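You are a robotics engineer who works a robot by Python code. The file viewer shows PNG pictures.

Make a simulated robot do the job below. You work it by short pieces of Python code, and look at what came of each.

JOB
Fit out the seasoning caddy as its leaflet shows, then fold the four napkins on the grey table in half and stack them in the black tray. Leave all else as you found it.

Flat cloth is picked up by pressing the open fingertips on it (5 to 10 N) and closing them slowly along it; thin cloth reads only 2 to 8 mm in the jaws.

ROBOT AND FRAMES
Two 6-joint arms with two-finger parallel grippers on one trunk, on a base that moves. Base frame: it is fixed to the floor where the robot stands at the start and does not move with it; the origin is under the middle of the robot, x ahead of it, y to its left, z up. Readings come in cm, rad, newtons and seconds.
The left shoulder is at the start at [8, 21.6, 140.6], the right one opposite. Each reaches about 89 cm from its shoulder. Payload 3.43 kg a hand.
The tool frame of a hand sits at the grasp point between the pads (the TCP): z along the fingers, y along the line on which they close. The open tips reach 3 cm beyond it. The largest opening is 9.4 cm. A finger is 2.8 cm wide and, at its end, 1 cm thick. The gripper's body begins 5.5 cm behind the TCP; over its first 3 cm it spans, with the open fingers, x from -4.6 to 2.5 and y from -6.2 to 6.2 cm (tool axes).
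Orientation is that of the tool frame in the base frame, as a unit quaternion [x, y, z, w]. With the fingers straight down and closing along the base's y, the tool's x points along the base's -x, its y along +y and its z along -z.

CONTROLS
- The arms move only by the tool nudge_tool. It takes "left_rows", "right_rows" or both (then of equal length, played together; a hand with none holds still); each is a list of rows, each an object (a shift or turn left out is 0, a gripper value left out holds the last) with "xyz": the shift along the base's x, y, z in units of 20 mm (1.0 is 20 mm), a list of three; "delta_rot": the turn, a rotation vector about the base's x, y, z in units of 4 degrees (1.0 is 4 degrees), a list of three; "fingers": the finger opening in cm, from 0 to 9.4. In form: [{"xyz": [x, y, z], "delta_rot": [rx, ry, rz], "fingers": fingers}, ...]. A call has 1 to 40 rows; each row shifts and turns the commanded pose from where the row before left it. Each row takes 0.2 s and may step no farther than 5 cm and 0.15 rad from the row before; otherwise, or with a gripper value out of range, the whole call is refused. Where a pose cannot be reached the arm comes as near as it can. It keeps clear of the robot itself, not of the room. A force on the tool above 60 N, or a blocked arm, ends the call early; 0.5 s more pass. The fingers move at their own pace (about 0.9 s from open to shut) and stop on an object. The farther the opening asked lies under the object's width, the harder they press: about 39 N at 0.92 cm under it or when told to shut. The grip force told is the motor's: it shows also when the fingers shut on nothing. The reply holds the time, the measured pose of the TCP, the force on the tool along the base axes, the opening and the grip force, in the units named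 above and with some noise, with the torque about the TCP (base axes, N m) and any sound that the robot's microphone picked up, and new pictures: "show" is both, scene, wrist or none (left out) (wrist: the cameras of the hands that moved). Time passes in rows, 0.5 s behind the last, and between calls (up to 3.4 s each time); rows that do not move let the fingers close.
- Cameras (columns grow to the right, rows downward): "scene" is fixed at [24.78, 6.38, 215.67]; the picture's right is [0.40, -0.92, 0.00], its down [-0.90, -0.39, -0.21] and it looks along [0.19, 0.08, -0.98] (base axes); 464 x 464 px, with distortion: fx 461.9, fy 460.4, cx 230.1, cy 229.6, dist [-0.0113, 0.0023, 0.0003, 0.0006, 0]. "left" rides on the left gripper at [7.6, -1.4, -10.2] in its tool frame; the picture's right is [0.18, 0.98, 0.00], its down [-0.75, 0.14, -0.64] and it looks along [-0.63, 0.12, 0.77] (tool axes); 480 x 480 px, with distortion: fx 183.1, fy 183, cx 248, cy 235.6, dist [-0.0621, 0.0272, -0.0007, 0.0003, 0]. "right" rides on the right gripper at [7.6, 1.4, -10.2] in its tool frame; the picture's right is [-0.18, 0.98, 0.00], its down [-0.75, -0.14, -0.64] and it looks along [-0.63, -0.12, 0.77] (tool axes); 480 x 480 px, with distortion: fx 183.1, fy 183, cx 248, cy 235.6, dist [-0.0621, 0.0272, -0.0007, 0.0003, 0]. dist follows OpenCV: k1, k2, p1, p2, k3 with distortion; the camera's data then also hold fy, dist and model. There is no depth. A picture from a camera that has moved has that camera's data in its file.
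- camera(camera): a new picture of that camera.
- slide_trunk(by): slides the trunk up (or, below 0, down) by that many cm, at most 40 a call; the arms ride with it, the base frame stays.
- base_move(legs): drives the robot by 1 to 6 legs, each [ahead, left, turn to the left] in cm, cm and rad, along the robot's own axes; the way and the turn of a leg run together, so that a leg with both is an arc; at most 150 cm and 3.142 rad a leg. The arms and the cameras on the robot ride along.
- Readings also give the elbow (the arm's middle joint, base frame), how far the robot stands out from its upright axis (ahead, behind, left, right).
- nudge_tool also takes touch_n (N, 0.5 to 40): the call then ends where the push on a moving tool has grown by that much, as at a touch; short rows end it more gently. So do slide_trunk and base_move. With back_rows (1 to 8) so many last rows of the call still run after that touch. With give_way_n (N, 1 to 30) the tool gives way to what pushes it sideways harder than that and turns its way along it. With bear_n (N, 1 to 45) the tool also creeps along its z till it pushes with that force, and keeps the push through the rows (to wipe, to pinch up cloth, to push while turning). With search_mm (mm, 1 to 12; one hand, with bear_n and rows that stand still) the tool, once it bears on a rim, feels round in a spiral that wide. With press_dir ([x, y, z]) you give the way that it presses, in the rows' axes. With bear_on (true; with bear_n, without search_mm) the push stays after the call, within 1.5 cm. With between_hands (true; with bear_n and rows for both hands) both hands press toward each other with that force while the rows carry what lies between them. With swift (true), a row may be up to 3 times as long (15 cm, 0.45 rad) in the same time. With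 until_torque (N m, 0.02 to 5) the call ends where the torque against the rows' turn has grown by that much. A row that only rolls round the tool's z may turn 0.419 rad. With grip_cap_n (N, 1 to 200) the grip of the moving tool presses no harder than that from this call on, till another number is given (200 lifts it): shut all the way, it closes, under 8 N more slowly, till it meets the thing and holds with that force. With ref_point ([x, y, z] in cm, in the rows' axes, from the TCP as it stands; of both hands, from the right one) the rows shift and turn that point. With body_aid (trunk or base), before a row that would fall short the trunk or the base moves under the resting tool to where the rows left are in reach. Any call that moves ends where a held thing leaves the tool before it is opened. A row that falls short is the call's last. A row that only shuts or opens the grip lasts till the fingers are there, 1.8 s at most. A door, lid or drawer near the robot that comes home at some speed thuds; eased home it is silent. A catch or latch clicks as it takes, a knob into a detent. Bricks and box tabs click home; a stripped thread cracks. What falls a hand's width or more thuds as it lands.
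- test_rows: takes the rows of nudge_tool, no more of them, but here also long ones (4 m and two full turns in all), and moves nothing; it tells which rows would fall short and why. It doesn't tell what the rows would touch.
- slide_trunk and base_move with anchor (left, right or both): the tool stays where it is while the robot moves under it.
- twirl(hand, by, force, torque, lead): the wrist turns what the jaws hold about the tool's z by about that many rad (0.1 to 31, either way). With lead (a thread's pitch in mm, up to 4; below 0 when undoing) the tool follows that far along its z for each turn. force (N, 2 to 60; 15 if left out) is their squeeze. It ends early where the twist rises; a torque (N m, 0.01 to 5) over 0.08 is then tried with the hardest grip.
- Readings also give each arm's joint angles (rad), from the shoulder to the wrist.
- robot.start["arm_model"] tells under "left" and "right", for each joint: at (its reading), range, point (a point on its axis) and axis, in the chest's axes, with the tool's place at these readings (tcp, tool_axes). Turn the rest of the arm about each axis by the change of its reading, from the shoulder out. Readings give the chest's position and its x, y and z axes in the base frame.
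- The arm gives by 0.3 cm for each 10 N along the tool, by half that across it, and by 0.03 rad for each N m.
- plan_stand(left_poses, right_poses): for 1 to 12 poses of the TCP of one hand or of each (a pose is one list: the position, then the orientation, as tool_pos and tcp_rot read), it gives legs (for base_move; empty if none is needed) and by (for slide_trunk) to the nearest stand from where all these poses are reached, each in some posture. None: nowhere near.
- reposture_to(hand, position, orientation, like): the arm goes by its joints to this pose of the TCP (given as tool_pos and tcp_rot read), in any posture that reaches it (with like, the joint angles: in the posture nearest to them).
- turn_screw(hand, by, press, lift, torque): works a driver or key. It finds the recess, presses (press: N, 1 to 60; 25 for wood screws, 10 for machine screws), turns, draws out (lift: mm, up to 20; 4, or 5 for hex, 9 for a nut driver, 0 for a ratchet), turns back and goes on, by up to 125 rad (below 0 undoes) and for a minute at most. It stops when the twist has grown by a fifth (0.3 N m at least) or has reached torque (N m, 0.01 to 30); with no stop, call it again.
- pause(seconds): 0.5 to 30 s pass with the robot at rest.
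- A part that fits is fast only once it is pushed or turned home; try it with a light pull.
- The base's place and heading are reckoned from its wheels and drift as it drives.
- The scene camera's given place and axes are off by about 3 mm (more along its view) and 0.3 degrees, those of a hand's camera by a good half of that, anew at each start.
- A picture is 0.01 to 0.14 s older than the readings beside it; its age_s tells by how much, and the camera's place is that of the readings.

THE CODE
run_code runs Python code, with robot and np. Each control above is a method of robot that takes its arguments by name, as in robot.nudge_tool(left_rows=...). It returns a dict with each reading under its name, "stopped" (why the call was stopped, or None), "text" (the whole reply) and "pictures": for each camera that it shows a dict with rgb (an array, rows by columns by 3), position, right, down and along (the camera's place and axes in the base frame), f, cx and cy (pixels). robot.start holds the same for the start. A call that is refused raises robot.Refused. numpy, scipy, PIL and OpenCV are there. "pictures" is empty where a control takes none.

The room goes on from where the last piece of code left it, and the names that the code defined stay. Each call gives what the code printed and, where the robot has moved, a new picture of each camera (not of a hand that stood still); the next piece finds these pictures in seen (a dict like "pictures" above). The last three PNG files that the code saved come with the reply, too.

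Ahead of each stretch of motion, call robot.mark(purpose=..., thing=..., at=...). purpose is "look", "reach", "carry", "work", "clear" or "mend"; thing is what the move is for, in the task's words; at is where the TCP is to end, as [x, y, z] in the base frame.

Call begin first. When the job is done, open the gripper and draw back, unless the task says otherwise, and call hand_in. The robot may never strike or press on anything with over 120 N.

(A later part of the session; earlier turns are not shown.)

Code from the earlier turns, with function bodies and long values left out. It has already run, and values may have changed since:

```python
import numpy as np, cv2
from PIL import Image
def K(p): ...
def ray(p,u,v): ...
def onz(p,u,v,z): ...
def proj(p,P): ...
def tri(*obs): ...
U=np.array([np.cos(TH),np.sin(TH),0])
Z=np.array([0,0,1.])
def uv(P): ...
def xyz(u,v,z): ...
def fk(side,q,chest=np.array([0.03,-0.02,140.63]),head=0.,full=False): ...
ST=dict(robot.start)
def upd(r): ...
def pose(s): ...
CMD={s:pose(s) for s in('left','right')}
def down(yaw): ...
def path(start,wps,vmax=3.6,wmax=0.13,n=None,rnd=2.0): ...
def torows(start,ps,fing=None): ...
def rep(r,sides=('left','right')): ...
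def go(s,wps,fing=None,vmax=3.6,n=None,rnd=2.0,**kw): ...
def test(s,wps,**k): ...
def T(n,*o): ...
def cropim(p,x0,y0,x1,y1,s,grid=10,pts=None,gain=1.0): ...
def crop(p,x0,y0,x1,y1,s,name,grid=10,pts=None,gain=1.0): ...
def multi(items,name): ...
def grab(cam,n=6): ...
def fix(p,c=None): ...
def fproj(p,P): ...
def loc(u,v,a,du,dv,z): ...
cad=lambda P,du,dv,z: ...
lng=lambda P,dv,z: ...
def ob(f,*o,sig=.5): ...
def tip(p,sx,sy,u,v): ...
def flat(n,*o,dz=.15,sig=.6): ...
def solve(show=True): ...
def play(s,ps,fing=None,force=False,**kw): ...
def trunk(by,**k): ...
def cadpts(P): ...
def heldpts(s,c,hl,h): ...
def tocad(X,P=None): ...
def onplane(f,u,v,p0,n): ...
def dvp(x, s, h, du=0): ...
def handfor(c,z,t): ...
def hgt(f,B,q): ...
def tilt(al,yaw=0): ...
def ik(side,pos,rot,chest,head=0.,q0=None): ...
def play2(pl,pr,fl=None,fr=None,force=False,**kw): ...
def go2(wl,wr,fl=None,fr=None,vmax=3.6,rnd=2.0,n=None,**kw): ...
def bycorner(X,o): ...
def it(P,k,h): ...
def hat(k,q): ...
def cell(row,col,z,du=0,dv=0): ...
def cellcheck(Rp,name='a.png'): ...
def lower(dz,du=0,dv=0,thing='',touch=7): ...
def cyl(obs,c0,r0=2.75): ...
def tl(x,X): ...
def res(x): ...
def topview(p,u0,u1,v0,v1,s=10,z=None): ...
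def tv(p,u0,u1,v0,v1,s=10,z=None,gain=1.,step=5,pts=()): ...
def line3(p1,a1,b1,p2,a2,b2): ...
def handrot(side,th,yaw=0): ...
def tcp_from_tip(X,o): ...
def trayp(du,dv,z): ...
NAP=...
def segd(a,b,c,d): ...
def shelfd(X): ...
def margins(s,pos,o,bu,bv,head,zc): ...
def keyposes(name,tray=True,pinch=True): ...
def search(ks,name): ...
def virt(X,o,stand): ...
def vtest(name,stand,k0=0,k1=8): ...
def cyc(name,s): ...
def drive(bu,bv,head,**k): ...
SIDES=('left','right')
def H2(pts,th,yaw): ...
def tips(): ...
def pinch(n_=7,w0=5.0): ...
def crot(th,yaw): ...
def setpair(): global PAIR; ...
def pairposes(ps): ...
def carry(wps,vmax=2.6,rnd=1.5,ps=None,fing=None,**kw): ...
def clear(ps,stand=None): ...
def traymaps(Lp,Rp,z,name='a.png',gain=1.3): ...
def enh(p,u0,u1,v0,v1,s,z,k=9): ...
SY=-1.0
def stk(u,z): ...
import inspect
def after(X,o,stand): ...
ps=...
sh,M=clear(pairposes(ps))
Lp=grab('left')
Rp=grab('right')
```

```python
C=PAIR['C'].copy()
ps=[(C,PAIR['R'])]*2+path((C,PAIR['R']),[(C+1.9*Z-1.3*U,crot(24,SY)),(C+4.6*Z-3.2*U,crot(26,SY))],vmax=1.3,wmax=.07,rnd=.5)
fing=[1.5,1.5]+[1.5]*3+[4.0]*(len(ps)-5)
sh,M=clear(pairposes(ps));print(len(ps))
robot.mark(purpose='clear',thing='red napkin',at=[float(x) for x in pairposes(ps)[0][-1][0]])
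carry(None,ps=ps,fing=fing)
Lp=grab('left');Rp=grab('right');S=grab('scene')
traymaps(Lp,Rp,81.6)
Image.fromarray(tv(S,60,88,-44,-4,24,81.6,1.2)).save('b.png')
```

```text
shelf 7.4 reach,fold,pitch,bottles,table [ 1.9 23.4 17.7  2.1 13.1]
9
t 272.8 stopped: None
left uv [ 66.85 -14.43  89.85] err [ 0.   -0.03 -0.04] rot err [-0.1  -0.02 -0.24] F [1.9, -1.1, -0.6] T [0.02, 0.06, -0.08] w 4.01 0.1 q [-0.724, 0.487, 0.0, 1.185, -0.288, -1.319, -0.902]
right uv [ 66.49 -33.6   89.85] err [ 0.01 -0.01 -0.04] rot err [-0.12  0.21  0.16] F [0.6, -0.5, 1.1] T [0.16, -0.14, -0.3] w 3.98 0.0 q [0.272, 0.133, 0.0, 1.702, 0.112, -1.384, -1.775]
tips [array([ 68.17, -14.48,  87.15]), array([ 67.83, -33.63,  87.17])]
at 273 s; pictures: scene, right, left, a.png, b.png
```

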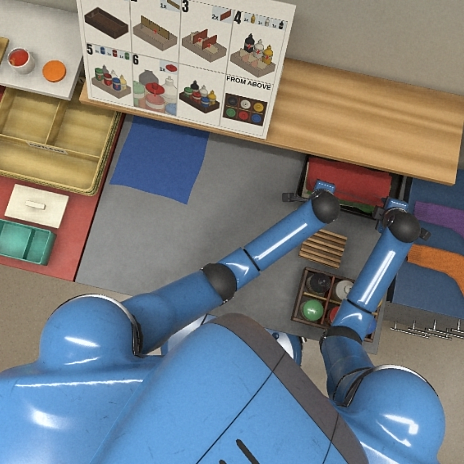

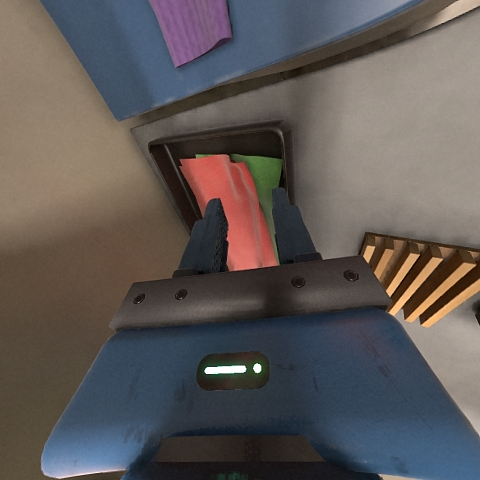

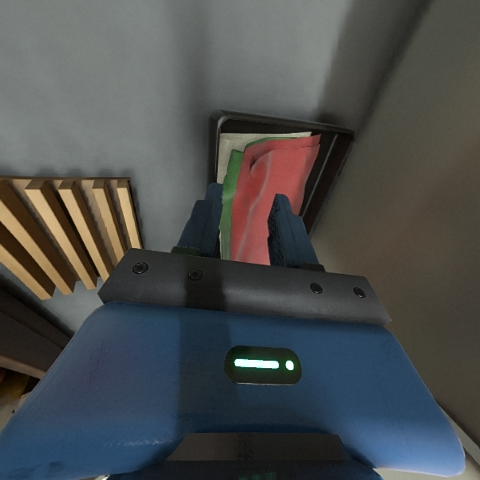

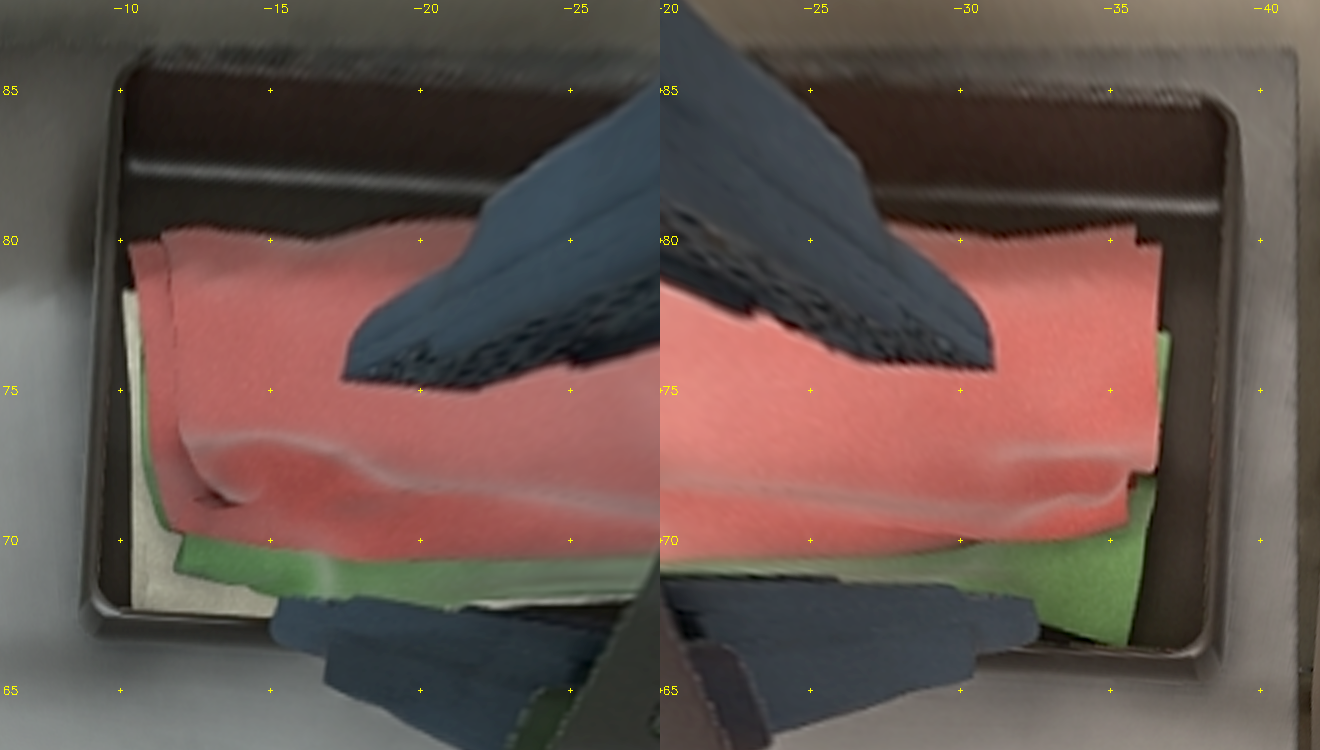

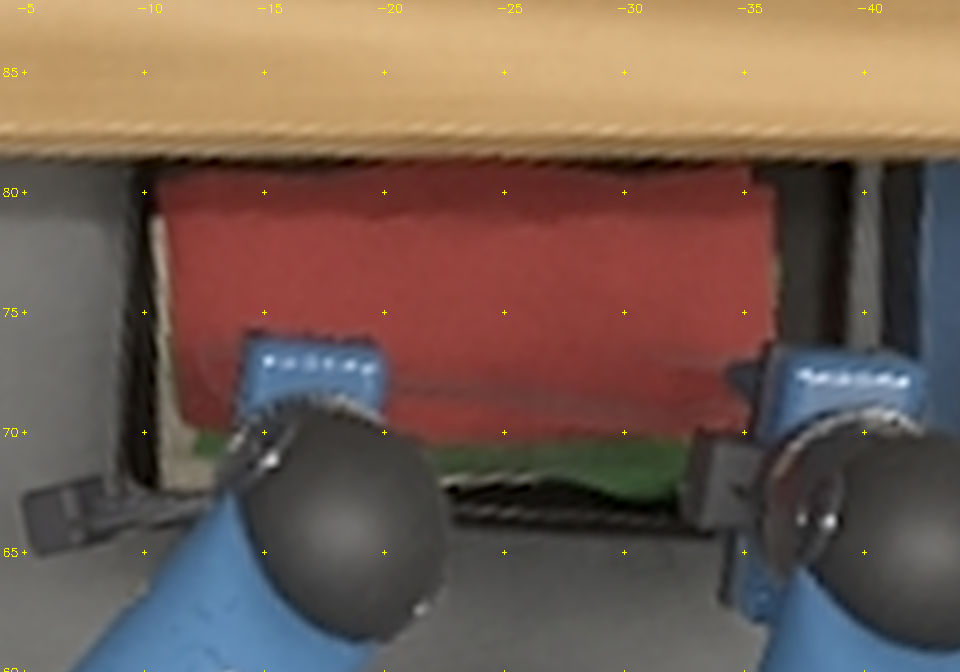

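```python
NAP['blue']=((71.2,43.2),(70.4,24.3))
for zc in (135,134,133,132):
    print(zc,end=' ');clear([[g] for g in H2([xyz(u,v,80.1) for u,v in NAP['blue']],0,0)],stand=(11,10,10,zc))
PRE=H2([xyz(u-8,v,91.0) for u,v in NAP['blue']],8,0)
clear([[g] for g in PRE],stand=(11,10,10,139))
PV=[virt(p,o,(11,10,10,139)) for p,o in PRE]
n=max(len(path(CMD[s],[g])) for s,g in zip(SIDES,PV))
pl,pr=[path(CMD[s],[g],n=n) for s,g in zip(SIDES,PV)]
for a,b in zip(pl,pr):
    print(uv(a[0]+a[1].apply([0,0,3.])).round(1),uv(b[0]+b[1].apply([0,0,3.])).round(1))
clear([pl,pr])
print(robot.test_rows(left_rows=torows(CMD['left'],pl),right_rows=torows(CMD['right'],pr))['text'])
print(ST['chest position'])
```

```text
135 shelf 7.6 reach,fold,pitch,bottles,table [ 1.  38.2 13.7 23.  18.4]
134 shelf 7.6 reach,fold,pitch,bottles,table [ 1.4 37.7 12.6 22.  17.3]
133 shelf 7.6 reach,fold,pitch,bottles,table [ 1.9 37.2 11.5 21.2 16.1]
132 shelf 7.6 reach,fold,pitch,bottles,table [ 2.3 36.8 10.5 20.5 15.1]
shelf 3.4 reach,fold,pitch,bottles,table [11.8 25.3  4.7 18.8 15.6]
[ 68.2 -13.8  87.2] [ 67.8 -33.   87.3]
[ 68.2 -11.9  87.4] [ 67.6 -31.   87.5]
[68.1 -8.7 87.8] [ 67.2 -27.8  87.8]
[68.1 -5.5 88.1] [ 66.9 -24.5  88.1]
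[68.1 -2.3 88.4] [ 66.5 -21.2  88.4]
[68.   0.9 88.7] [ 66.2 -18.   88.8]
[68.   4.2 89.1] [ 65.8 -14.7  89.1]
[68.   7.4 89.4] [ 65.5 -11.4  89.4]
[67.9 10.6 89.7] [65.1 -8.2 89.7]
[67.9 13.8 90.1] [64.8 -4.9 90.1]
[67.9 17.  90.4] [64.4 -1.6 90.4]
[67.8 20.2 90.7] [64.1  1.7 90.7]
[67.8 22.1 90.9] [63.9  3.6 90.9]
[67.8 22.8 91. ] [63.8  4.3 91. ]
shelf -1.2 reach,fold,pitch,bottles,table [ 7.2 21.7  4.7  3.4 13. ]
every row is in reach
[10.75, 0.83, 139.01]
at 273 s; pictures: scene
```

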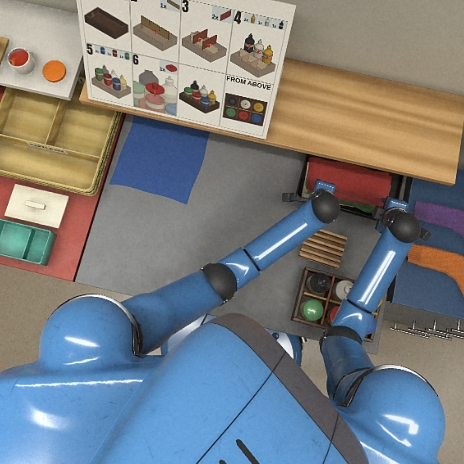

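```python
PRE=H2([xyz(u-6,v,90.0) for u,v in NAP['blue']],24,0)
s1,_=clear([[g] for g in PRE],stand=(11,10,10,139))
PV=[virt(p,o,(11,10,10,139)) for p,o in PRE]
n=max(len(path(CMD[s],[g])) for s,g in zip(SIDES,PV))
pl,pr=[path(CMD[s],[g],n=n) for s,g in zip(SIDES,PV)]
sh,M=clear([pl,pr])
assert min(sh,s1)>2.5 and M[3]>1
robot.mark(purpose='reach',thing='blue napkin',at=[float(x) for x in PRE[0][0]-5*Z])
play2(pl,pr,3.8,3.8)
drive(11,10,10)
trunk(-5)
print(tips())
Lp=grab('left');Rp=grab('right');S=grab('scene')
Image.fromarray(np.hstack([tv(Lp,54,90,32,58,20,80.2,1.3,pts=NAP['blue']),tv(Rp,54,90,14,40,20,80.2,1.3,pts=NAP['blue'])])).save('a.png')
```

```text
shelf 8.0 reach,fold,pitch,bottles,table [13.2 23.1 12.3 17.6 13.9]
shelf 3.9 reach,fold,pitch,bottles,table [ 7.2 21.4 12.3  3.4 12.8]
t 276.1 stopped: None
left uv [68.59 22.63 92.79] err [ 0.02 -0.01  0.04] rot err [-0.13 -0.34  0.21] F [1.3, -0.3, -2.0] T [-0.13, -0.13, -0.03] w 3.71 0.1 q [0.084, 0.194, 0.0, 1.724, 0.105, -1.506, -1.808]
right uv [64.53  4.11 92.76] err [-0.05 -0.04  0.01] rot err [-0.24 -0.32 -0.07] F [1.3, -0.3, 1.0] T [-0.02, -0.17, -0.11] w 3.67 0.1 q [-0.644, 0.335, 0.0, 1.524, -0.307, -1.56, -0.799]
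t 277.9 stopped: None
left uv [63.81 42.95 92.76] err [0. 0. 0.] rot err [0. 0. 0.] F [0.9, -1.3, -1.1] T [-0.1, -0.1, -0.03] w 3.71 0.1 q [0.084, 0.195, 0.0, 1.723, 0.103, -1.511, -1.813]
right uv [63.12 24.   92.77] err [0. 0. 0.] rot err [0. 0. 0.] F [1.1, -0.1, 2.0] T [0.15, 0.1, -0.22] w 3.67 0.1 q [-0.642, 0.339, 0.0, 1.52, -0.3, -1.564, -0.801]
base [11.18  9.72  0.  ] 9.910504454329109
t 279.2 stopped: None
left uv [63.88 42.86 87.83] err [0. 0. 0.] rot err [0. 0. 0.] F [1.5, -0.8, -1.8] T [0.17, -0.23, 0.07] w 3.71 0.1 q [0.084, 0.195, 0.0, 1.721, 0.103, -1.511, -1.812]
right uv [63.11 23.89 87.79] err [0. 0. 0.] rot err [0. 0. 0.] F [0.5, 0.1, 2.1] T [0.05, 0.06, -0.09] w 3.67 0.0 q [-0.642, 0.337, 0.0, 1.52, -0.3, -1.564, -0.801]
[9.09, 11.35, 134.06]
[array([65.1 , 42.87, 85.09]), array([64.32, 23.89, 85.05])]
at 279 s; pictures: scene, right, left, a.png
```

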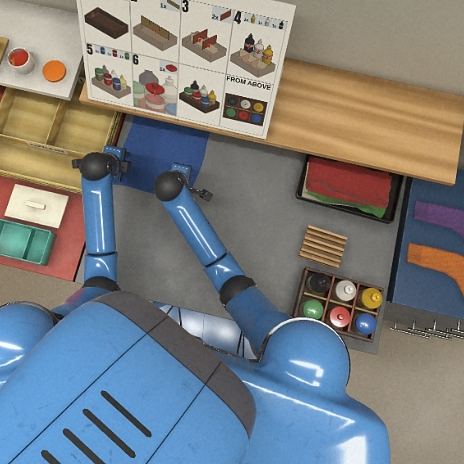

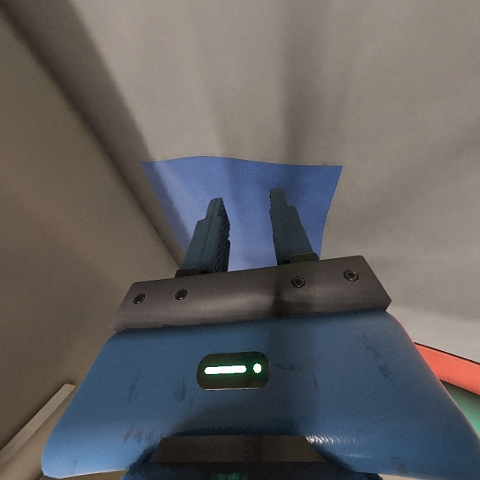

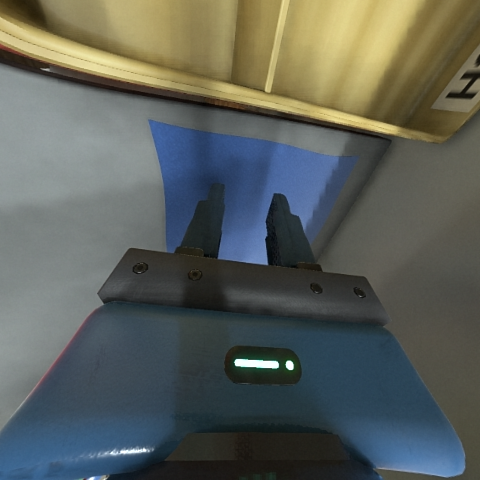

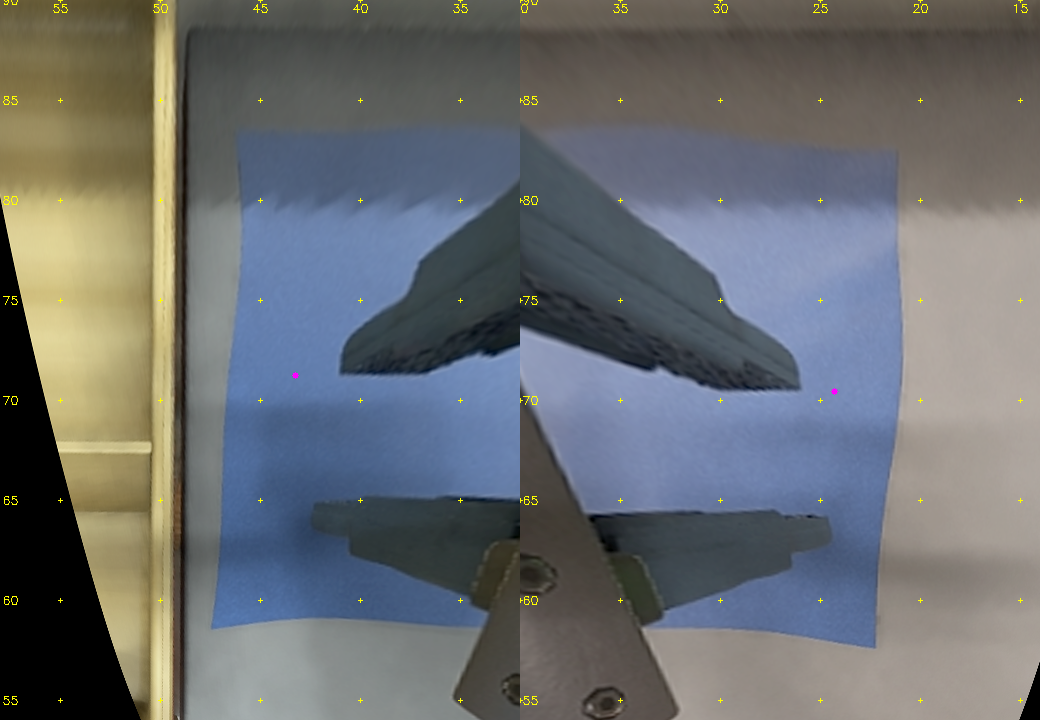

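```python
print(uv(Lp['position']))
crop(Lp,200,0,480,170,4,'a.png',gain=1.1)
crop(S,0,70,140,210,7,'b.png')
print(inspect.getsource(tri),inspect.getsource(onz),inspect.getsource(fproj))
```

```text
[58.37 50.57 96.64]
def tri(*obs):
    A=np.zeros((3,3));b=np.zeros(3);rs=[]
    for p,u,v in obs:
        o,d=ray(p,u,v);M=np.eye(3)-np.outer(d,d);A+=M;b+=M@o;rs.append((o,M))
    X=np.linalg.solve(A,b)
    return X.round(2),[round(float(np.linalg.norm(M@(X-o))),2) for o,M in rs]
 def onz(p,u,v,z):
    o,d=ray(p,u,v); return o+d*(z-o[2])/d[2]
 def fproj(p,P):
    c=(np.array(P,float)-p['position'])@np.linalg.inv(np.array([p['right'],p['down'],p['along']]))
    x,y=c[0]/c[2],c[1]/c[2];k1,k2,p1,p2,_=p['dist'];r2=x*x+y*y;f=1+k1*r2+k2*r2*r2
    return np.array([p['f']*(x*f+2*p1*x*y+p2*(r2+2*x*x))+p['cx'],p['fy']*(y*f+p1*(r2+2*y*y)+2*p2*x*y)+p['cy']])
at 279 s; pictures: a.png, b.png
```

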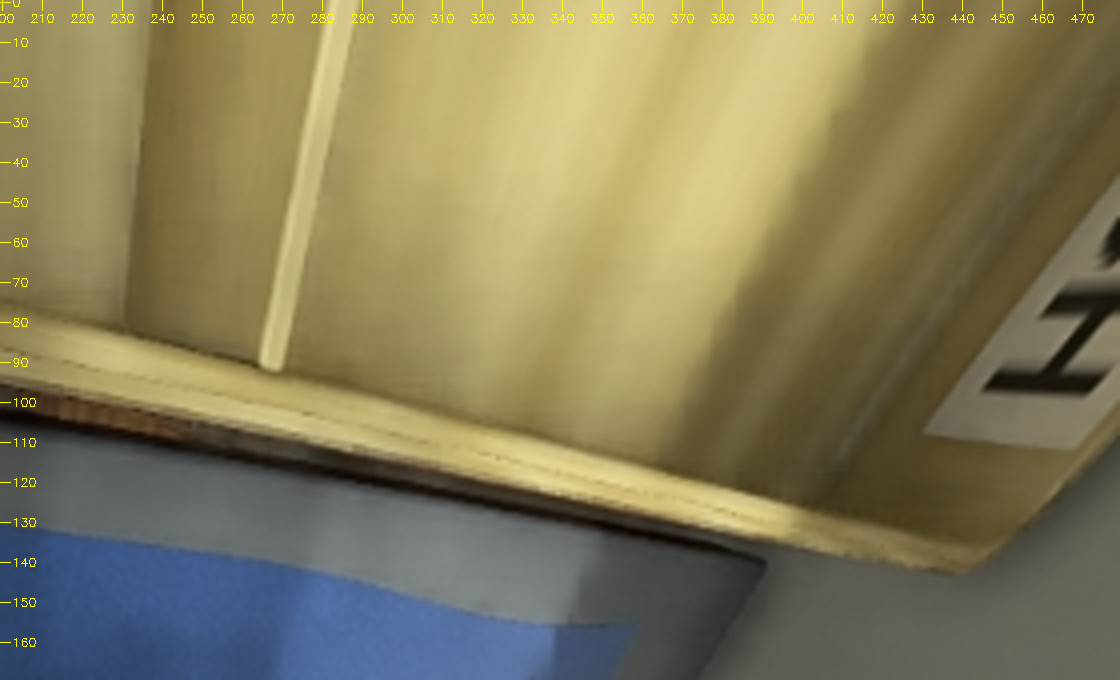

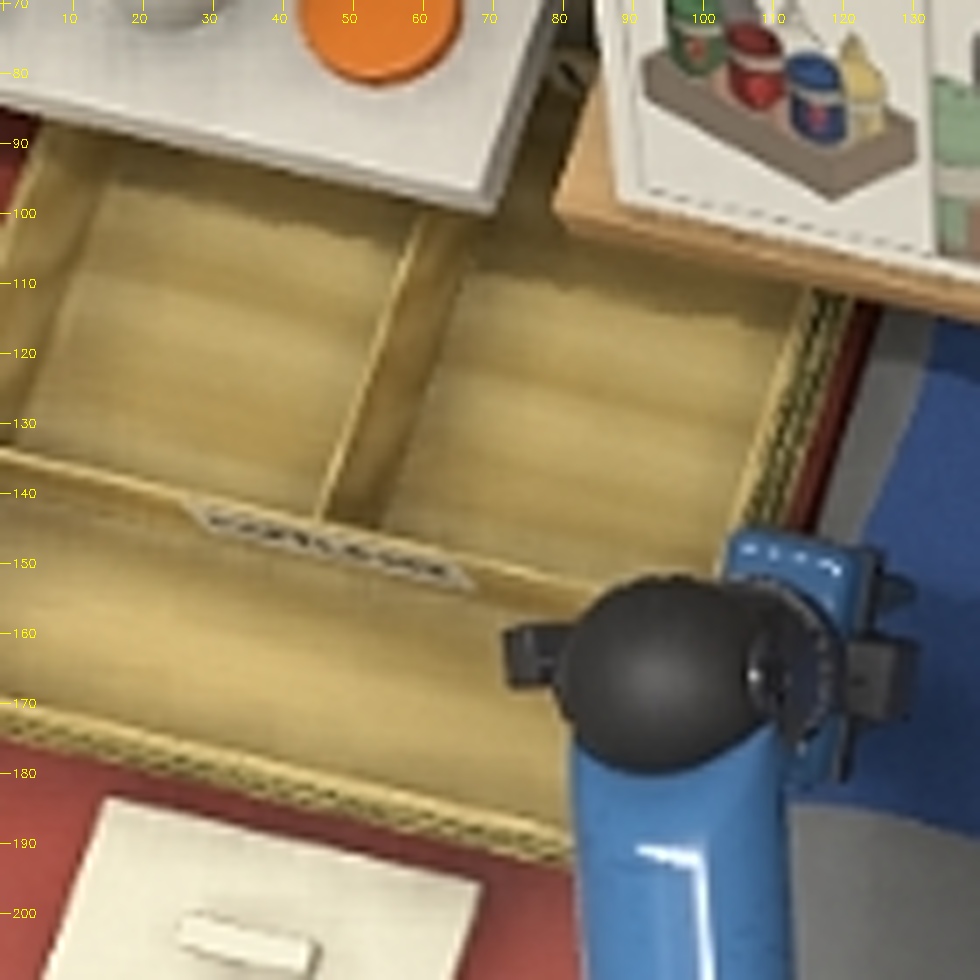

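```python
for foot,top in (((231,80),(265,91)),((403,124),(441,141))):
    f=uv(onz(Lp,*foot,80.6));print('foot',f)
    for z in (84,85,86,87,88,89,90): print(z,uv(onz(Lp,*top,z)))
for z in (84,86,88,90): print(z,uv(onz(S,112.5,120,z)),uv(onz(S,70,151,z)))
```

```text
foot [64.12 50.76 80.6 ]
84 [65.19 50.6  84.  ]
85 [64.65 50.59 85.  ]
86 [64.11 50.59 86.  ]
87 [63.57 50.59 87.  ]
88 [63.03 50.59 88.  ]
89 [62.49 50.59 89.  ]
90 [61.95 50.59 90.  ]
foot [87.62 50.8  80.6 ]
84 [91.5  50.02 84.  ]
85 [88.88 50.06 85.  ]
86 [86.26 50.11 86.  ]
87 [83.64 50.15 87.  ]
88 [81.02 50.19 88.  ]
89 [78.4  50.24 89.  ]
90 [75.77 50.28 90.  ]
84 [77.99 51.59 84.  ] [65.26 61.27 84.  ]
86 [77.19 50.84 86.  ] [64.66 60.36 86.  ]
88 [76.39 50.08 88.  ] [64.05 59.46 88.  ]
90 [75.59 49.33 90.  ] [63.45 58.56 90.  ]
at 279 s; pictures: none, as the robot has not moved
```

```python
NAP['blue']=((71.05,43.5),(70.15,24.1))
G=H2([xyz(u,v,80.5) for u,v in NAP['blue']],0,-2.5)
W=H2([xyz(u-.3,v,82.4) for u,v in NAP['blue']],2,-2.5)
n=max(len(path(CMD[s],[w,g],vmax=1.8,wmax=.08,rnd=.6)) for s,w,g in zip(SIDES,W,G))
pl,pr=[path(CMD[s],[w,g],vmax=1.8,wmax=.08,rnd=.6,n=n) for s,w,g in zip(SIDES,W,G)]
sh,M=clear([pl,pr]);assert sh>2
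robot.mark(purpose='reach',thing='blue napkin',at=[float(x) for x in G[0][0]])
play2(pl,pr,4.0,4.0)
print(tips())
t=tips()
if all(abs(t[i][0]-NAP['blue'][i][0])<.25 and t[i][2]<80.8 for i in (0,1)):
    robot.mark(purpose='work',thing='blue napkin',at=[float(x) for x in G[0][0]])
    pinch(8,4.0)
Lp=grab('left');Rp=grab('right')
Image.fromarray(np.hstack([tv(Lp,54,90,28,54,20,80.2,1.3),tv(Rp,54,90,14,40,20,80.2,1.3)])).save('a.png')
```

```text
shelf 5.0 reach,fold,pitch,bottles,table [ 1.8 23.3  9.9 15.4  9. ]
t 281.9 stopped: None
left uv [70.97 43.55 83.46] err [-0.08  0.05 -0.04] rot err [-0.09  0.08  0.16] F [0.7, -0.9, 0.5] T [0.08, -0.08, -0.05] w 4.01 0.1 q [0.028, 0.665, 0.0, 0.901, 0.0, -1.569, -1.815]
right uv [70.15 24.11 83.46] err [ 0.    0.01 -0.04] rot err [-0.39 -0.27  0.  ] F [1.0, 0.3, 0.1] T [-0.15, 0.17, 0.02] w 3.98 0.0 q [-0.456, 0.745, 0.0, 0.754, -0.007, -1.501, -0.899]
[array([70.97, 43.55, 80.46]), array([70.16, 24.09, 80.46])]
t 286.7 stopped: None
left uv [71.02 43.55 83.1 ] err [0. 0. 0.] rot err [0. 0. 0.] F [0.9, -1.1, 7.9] T [-0.04, 0.28, -0.08] w 0.17 33.2 q [0.026, 0.677, 0.0, 0.866, -0.002, -1.545, -1.812]
right uv [70.09 24.15 83.12] err [0. 0. 0.] rot err [0. 0. 0.] F [-0.1, 0.5, 6.6] T [0.02, 0.14, 0.06] w 0.17 38.7 q [-0.454, 0.754, 0.0, 0.724, -0.002, -1.477, -0.901]
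tips [array([71.01, 43.56, 80.1 ]), array([70.1 , 24.15, 80.12])]
at 287 s; pictures: scene, right, left, a.png
```

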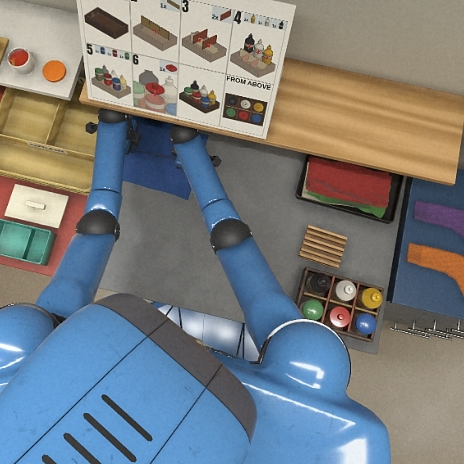

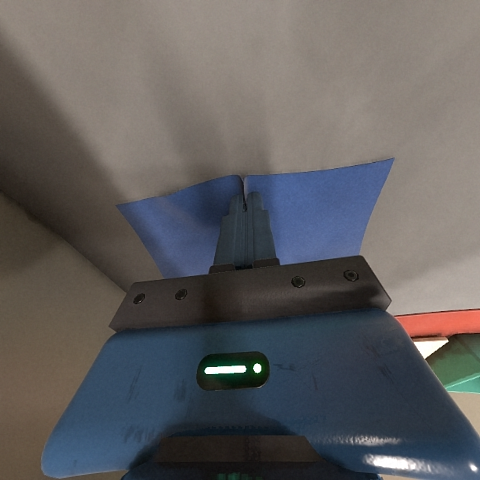

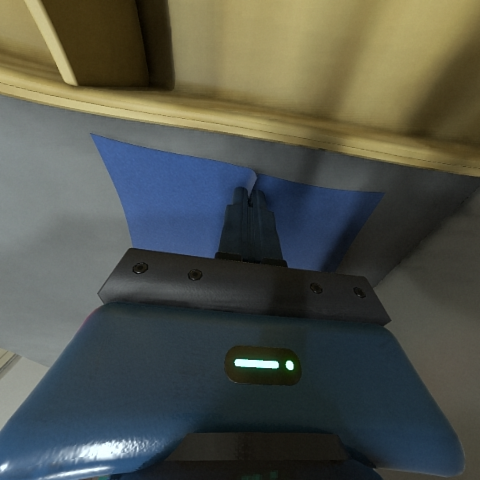

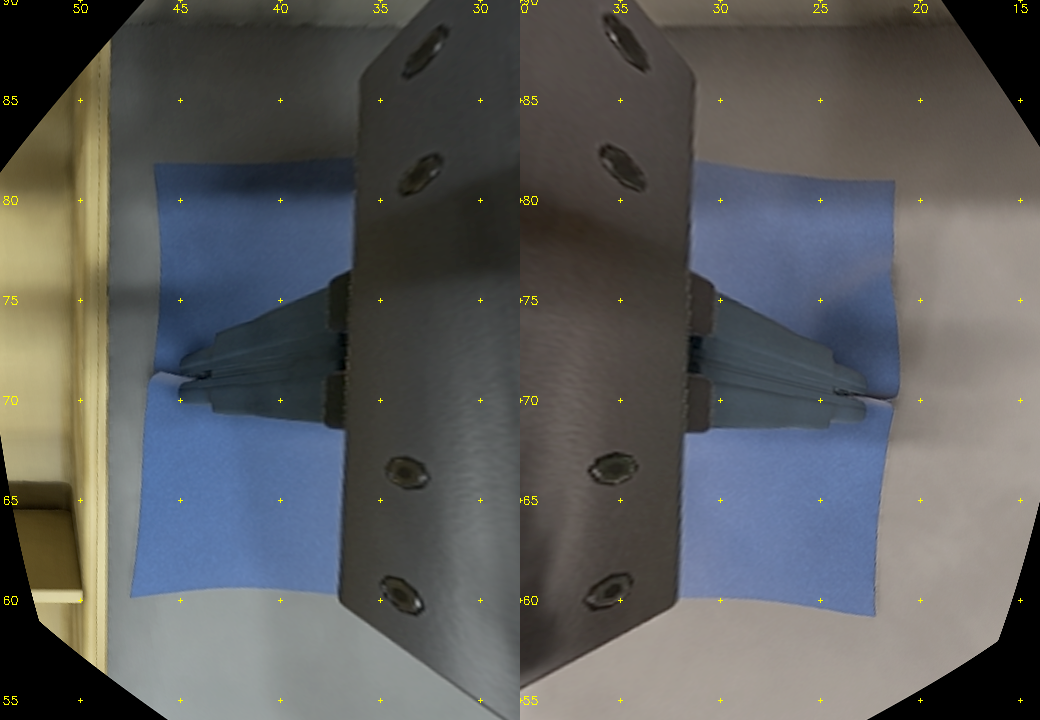

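```python
setpair();C0=PAIR['C'].copy();y0=-2.7
ps=path((PAIR['C'],PAIR['R']),[(C0+3*Z,crot(5,y0)),(C0+7.5*Z-.3*U,crot(26,y0)),(C0+10.5*Z-1*U,crot(43,y0))],vmax=2.4,wmax=.1,rnd=1.0)
sh,M=clear(pairposes(ps))
Ce,Re=ps[-1];s2,_=clear(pairposes([(Ce+5*Z,Re)]),stand=(11,10,10,139))
Ca,Ra=after(Ce+5*Z,Re,(11,-1,0,139));print(uv(Ca))
s3,M3=clear(pairposes([(Ca,Ra)]),stand=(11,-1,0,139))
assert min(sh,s2,s3)>2.5 and M[3]>0.5 and M3[3]>1
robot.mark(purpose='carry',thing='blue napkin',at=[float(x) for x in pairposes([(Ca,Ra)])[0][-1][0]])
carry(None,ps=ps)
assert min(ST['left_grip_width'],ST['right_grip_width'])>0.1
trunk(5)
Lp=grab('left');Rp=grab('right')
```

```text
pair [70.56 33.85 80.11] -0.1 -2.7 19.43
shelf 3.7 reach,fold,pitch,bottles,table [ 2.1 21.3 10.5 15.9  8.7]
shelf 4.0 reach,fold,pitch,bottles,table [14.5 21.3 16.9 17.8 13.7]
[72.66 12.76 95.61]
shelf 3.0 reach,fold,pitch,bottles,table [14.3 21.2 16.9  9.4 13.6]
t 289.9 stopped: None
left uv [67.93 43.58 92.27] err [-0.05 -0.07 -0.53] rot err [-0.11 -0.06  0.  ] F [0.1, -0.4, -0.6] T [0.12, -0.26, -0.08] w 0.2 33.2 q [0.127, 0.171, 0.0, 1.78, 0.25, -1.239, -1.906]
right uv [67.11 24.27 92.31] err [ 0.07  0.02 -0.49] rot err [0.05 0.45 0.2 ] F [1.3, -1.0, 3.2] T [0.03, 0.12, -0.19] w 0.17 38.8 q [-0.681, 0.332, 0.0, 1.557, -0.571, -1.396, -0.716]
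tips [array([69.98, 43.48, 90.08]), array([69.15, 24.18, 90.11])]
t 291.3 stopped: None
left uv [67.97 43.61 97.24] err [0. 0. 0.] rot err [0. 0. 0.] F [-0.1, -1.6, -0.3] T [0.09, -0.16, 0.01] w 0.2 33.1 q [0.127, 0.171, 0.0, 1.78, 0.25, -1.241, -1.906]
right uv [67.13 24.28 97.25] err [0. 0. 0.] rot err [0. 0. 0.] F [1.4, -1.0, 2.4] T [0.07, 0.21, -0.21] w 0.17 39.0 q [-0.681, 0.332, 0.0, 1.557, -0.571, -1.396, -0.717]
[9.16, 11.37, 139.0]
at 293 s; pictures: scene, right, left
```

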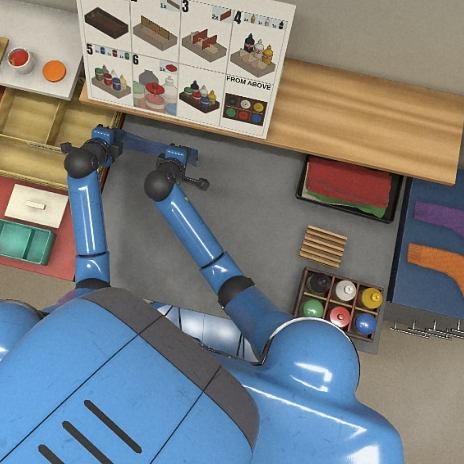

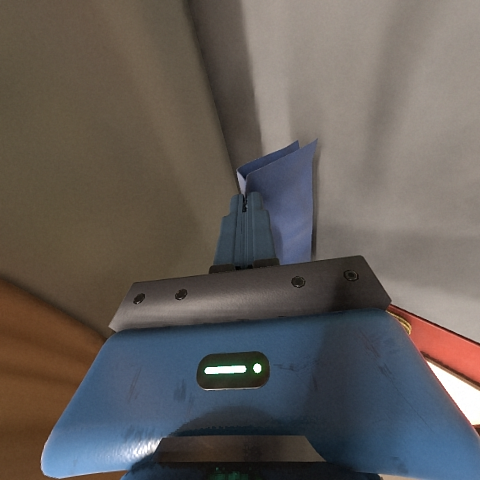

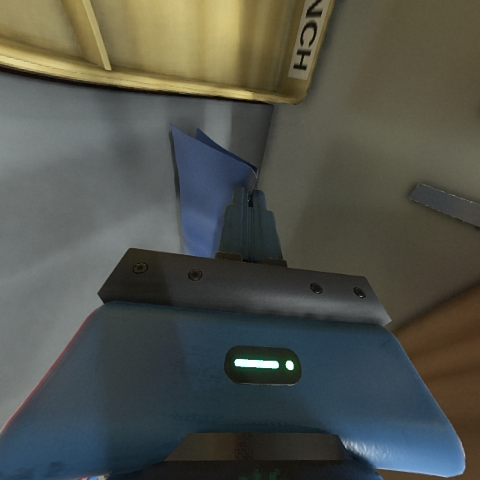

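```python
robot.mark(purpose='carry',thing='blue napkin',at=[float(x) for x in xyz(81.3,-14.3,96)])
drive(11,-1,0)
setpair()
SV=-24.0
ps=path((PAIR['C'],PAIR['R']),[(xyz(77,-10,95.1),crot(53,-4)),(stk(81,95.0),crot(57,SY)),(stk(83.6,94.7),crot(59,SY))],vmax=2.6,wmax=.1,rnd=1.5)
sh,M=clear(pairposes(ps))
print(len(ps))
if sh>2 and M[3]>0.5:
    carry(None,ps=ps)
    Lp=grab('left');Rp=grab('right')
    traymaps(Lp,Rp,81.7)
```

```text
t 294.7 stopped: None
left uv [72.72 22.67 97.32] err [0. 0. 0.] rot err [0. 0. 0.] F [1.1, -1.5, -1.0] T [0.12, -0.17, -0.06] w 0.2 33.2 q [0.127, 0.171, 0.0, 1.78, 0.25, -1.241, -1.904]
right uv [68.51  3.79 97.31] err [0. 0. 0.] rot err [0. 0. 0.] F [1.5, -1.2, 1.9] T [0.04, -0.03, -0.11] w 0.17 38.9 q [-0.684, 0.332, 0.0, 1.553, -0.579, -1.398, -0.71]
base [10.45 -1.19  0.  ] -0.058961180947214586
pair [72.62 12.77 95.12] 43.1 -12.6 19.36
shelf 3.5 reach,fold,pitch,bottles,table [ 2.3 21.8 17.5  3.  13.1]
19
t 300.4 stopped: None
left uv [ 81.22 -14.46  96.14] err [ 0.02 -0.04 -0.11] rot err [-0.29  0.2  -0.02] F [1.8, -1.7, -1.9] T [-0.11, -0.18, 0.01] w 0.2 33.4 q [-0.658, 0.67, 0.0, 0.826, -0.831, -0.757, -0.522]
right uv [ 80.89 -33.78  96.26] err [ 0.03 -0.01  0.02] rot err [-0.26  0.13  0.01] F [-0.1, -0.6, 4.6] T [-0.26, 0.24, -0.38] w 0.17 38.7 q [0.239, 0.291, 0.0, 1.443, 0.272, -0.737, -1.895]
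tips [array([ 83.79, -14.52,  94.58]), array([ 83.45, -33.85,  94.71])]
at 301 s; pictures: scene, right, left, a.png
```

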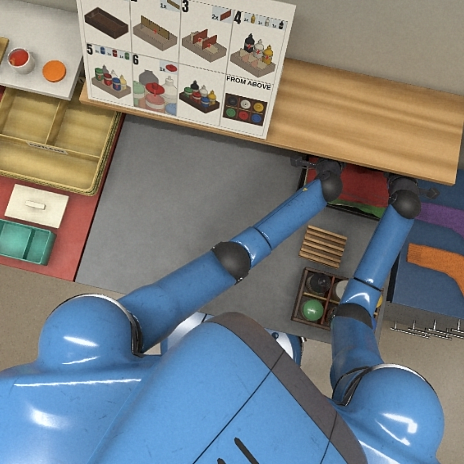

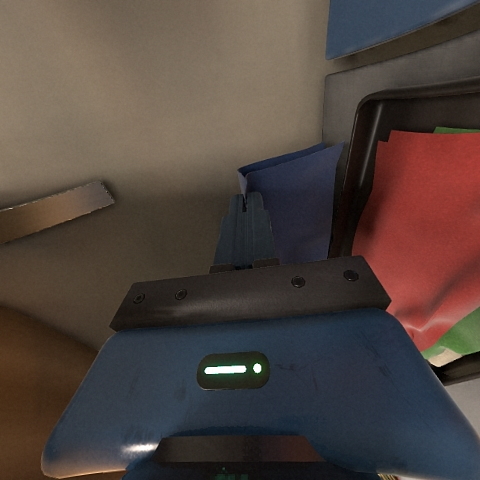

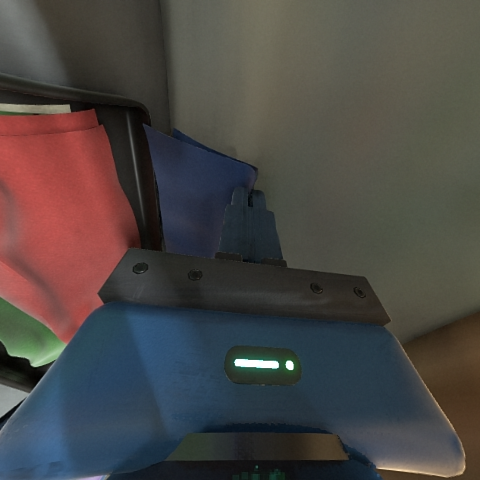

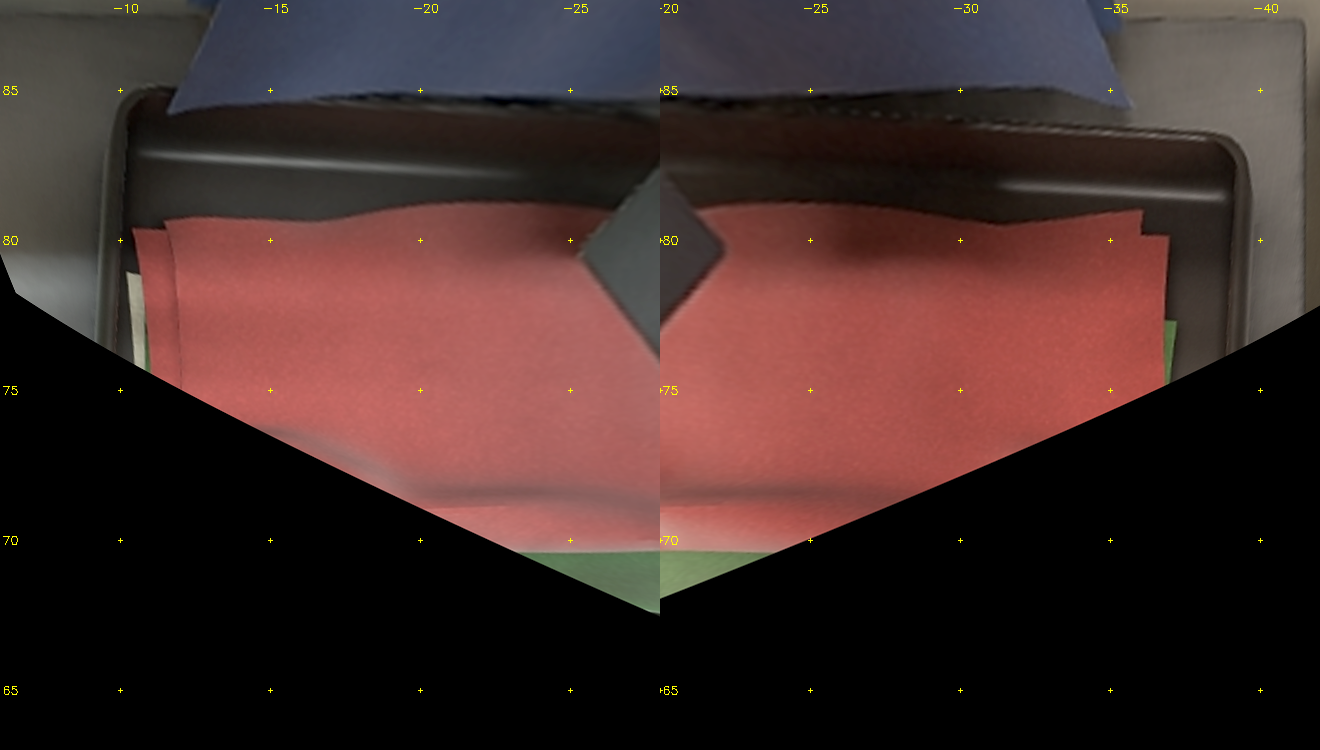

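```python
ps=path((PAIR['C'],PAIR['R']),[(stk(81.9,93.1),crot(55,SY)),(stk(78.2,89.0),crot(44,SY)),(stk(73.3,84.2),crot(29,SY)),(stk(70.4,83.4),crot(22,SY))],vmax=1.5,wmax=.07,rnd=.6)
sh,M=clear(pairposes(ps));print(len(ps))
assert sh>2 and M[3]>0.5
robot.mark(purpose='carry',thing='blue napkin',at=[float(x) for x in pairposes(ps)[0][-1][0]])
carry(None,ps=ps)
Lp=grab('left');Rp=grab('right')
traymaps(Lp,Rp,81.7,gain=1.5)
```

```text
shelf 5.2 reach,fold,pitch,bottles,table [ 2.3 28.5 19.4  2.3 14.1]
15
t 304.4 stopped: None
left uv [ 69.53 -14.25  86.18] err [ 0.08 -0.03 -0.01] rot err [-0.2   0.06  0.06] F [1.8, -1.0, -0.5] T [0.1, 0.13, 0.05] w 0.17 32.7 q [-0.679, 0.618, 0.0, 0.867, -0.248, -1.187, -0.843]
right uv [ 69.13 -33.6   86.2 ] err [ 0.02 -0.04  0.02] rot err [-0.12  0.1  -0.05] F [0.6, -1.3, 1.4] T [0.28, -0.09, -0.12] w 0.17 38.7 q [0.25, 0.237, 0.0, 1.47, 0.08, -1.332, -1.806]
tips [array([ 70.64, -14.28,  83.4 ]), array([ 70.25, -33.65,  83.42])]
at 304 s; pictures: scene, right, left, a.png
```

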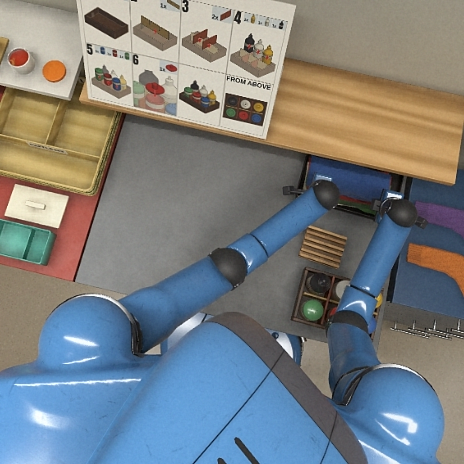

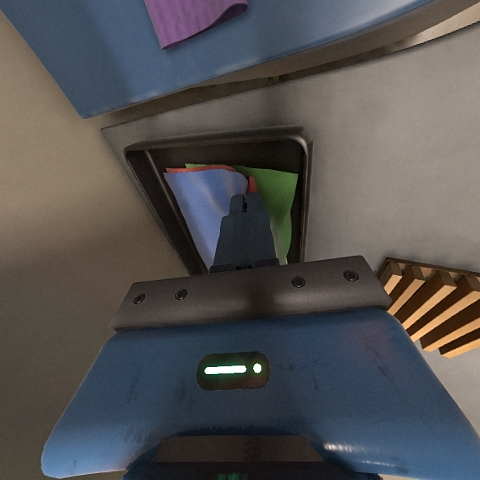

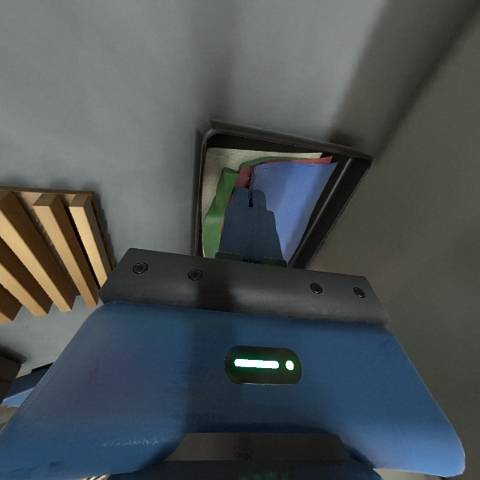

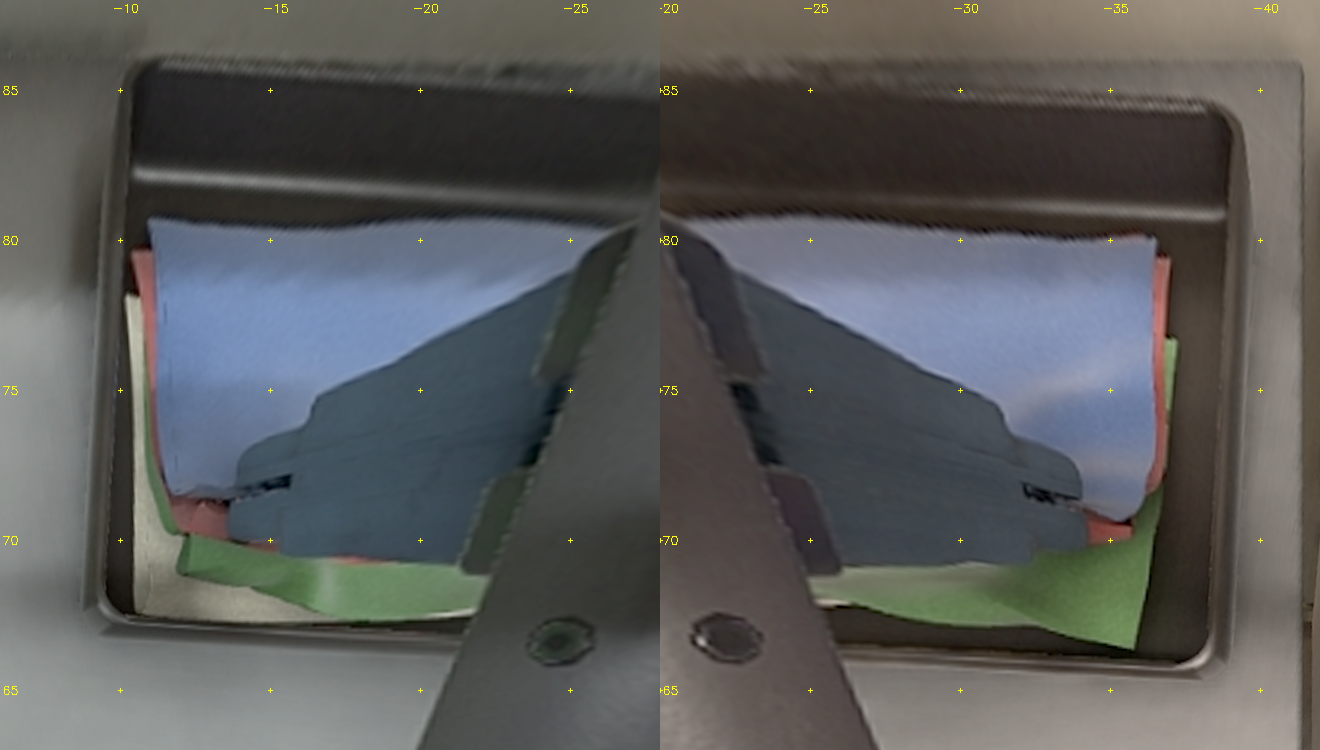

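```python
C=PAIR['C'].copy()
ps=[(C,PAIR['R'])]*2+path((C,PAIR['R']),[(C+1.2*Z-1.7*U,crot(23,SY)),(C+4.2*Z-4*U,crot(25,SY)),(C+7*Z-7*U,crot(25,SY))],vmax=1.5,wmax=.07,rnd=.5)
fing=[1.5,1.5]+[1.5]*3+[5.0]*(len(ps)-5)
sh,M=clear(pairposes(ps));print(len(ps))
assert sh>2 and M[3]>0.5
robot.mark(purpose='clear',thing='blue napkin',at=[float(x) for x in pairposes(ps)[0][-1][0]])
carry(None,ps=ps,fing=fing)
Lp=grab('left',10);Rp=grab('right',10);S=grab('scene')
traymaps(Lp,Rp,82.0,gain=1.5)
Image.fromarray(tv(S,60,88,-44,-4,24,82,1.3)).save('b.png')
```

```text
shelf 7.5 reach,fold,pitch,bottles,table [ 2.7 18.6 13.   2.4 12.7]
12
t 307.7 stopped: None
left uv [ 62.29 -14.25  93.06] err [-0.01 -0.03 -0.06] rot err [0.05 0.26 0.08] F [0.0, -0.8, -2.0] T [-0.09, -0.29, -0.15] w 4.96 0.0 q [-0.782, 0.403, 0.0, 1.426, -0.295, -1.511, -0.829]
right uv [ 62.01 -33.68  93.08] err [ 0.05 -0.12 -0.03] rot err [ 0.23  0.05 -0.08] F [0.3, -0.1, 1.3] T [0.11, -0.03, -0.34] w 4.96 0.0 q [0.307, 0.051, 0.0, 1.911, 0.119, -1.543, -1.836]
tips [array([ 63.55, -14.26,  90.34]), array([ 63.28, -33.71,  90.36])]
at 308 s; pictures: scene, right, left, a.png, b.png
```

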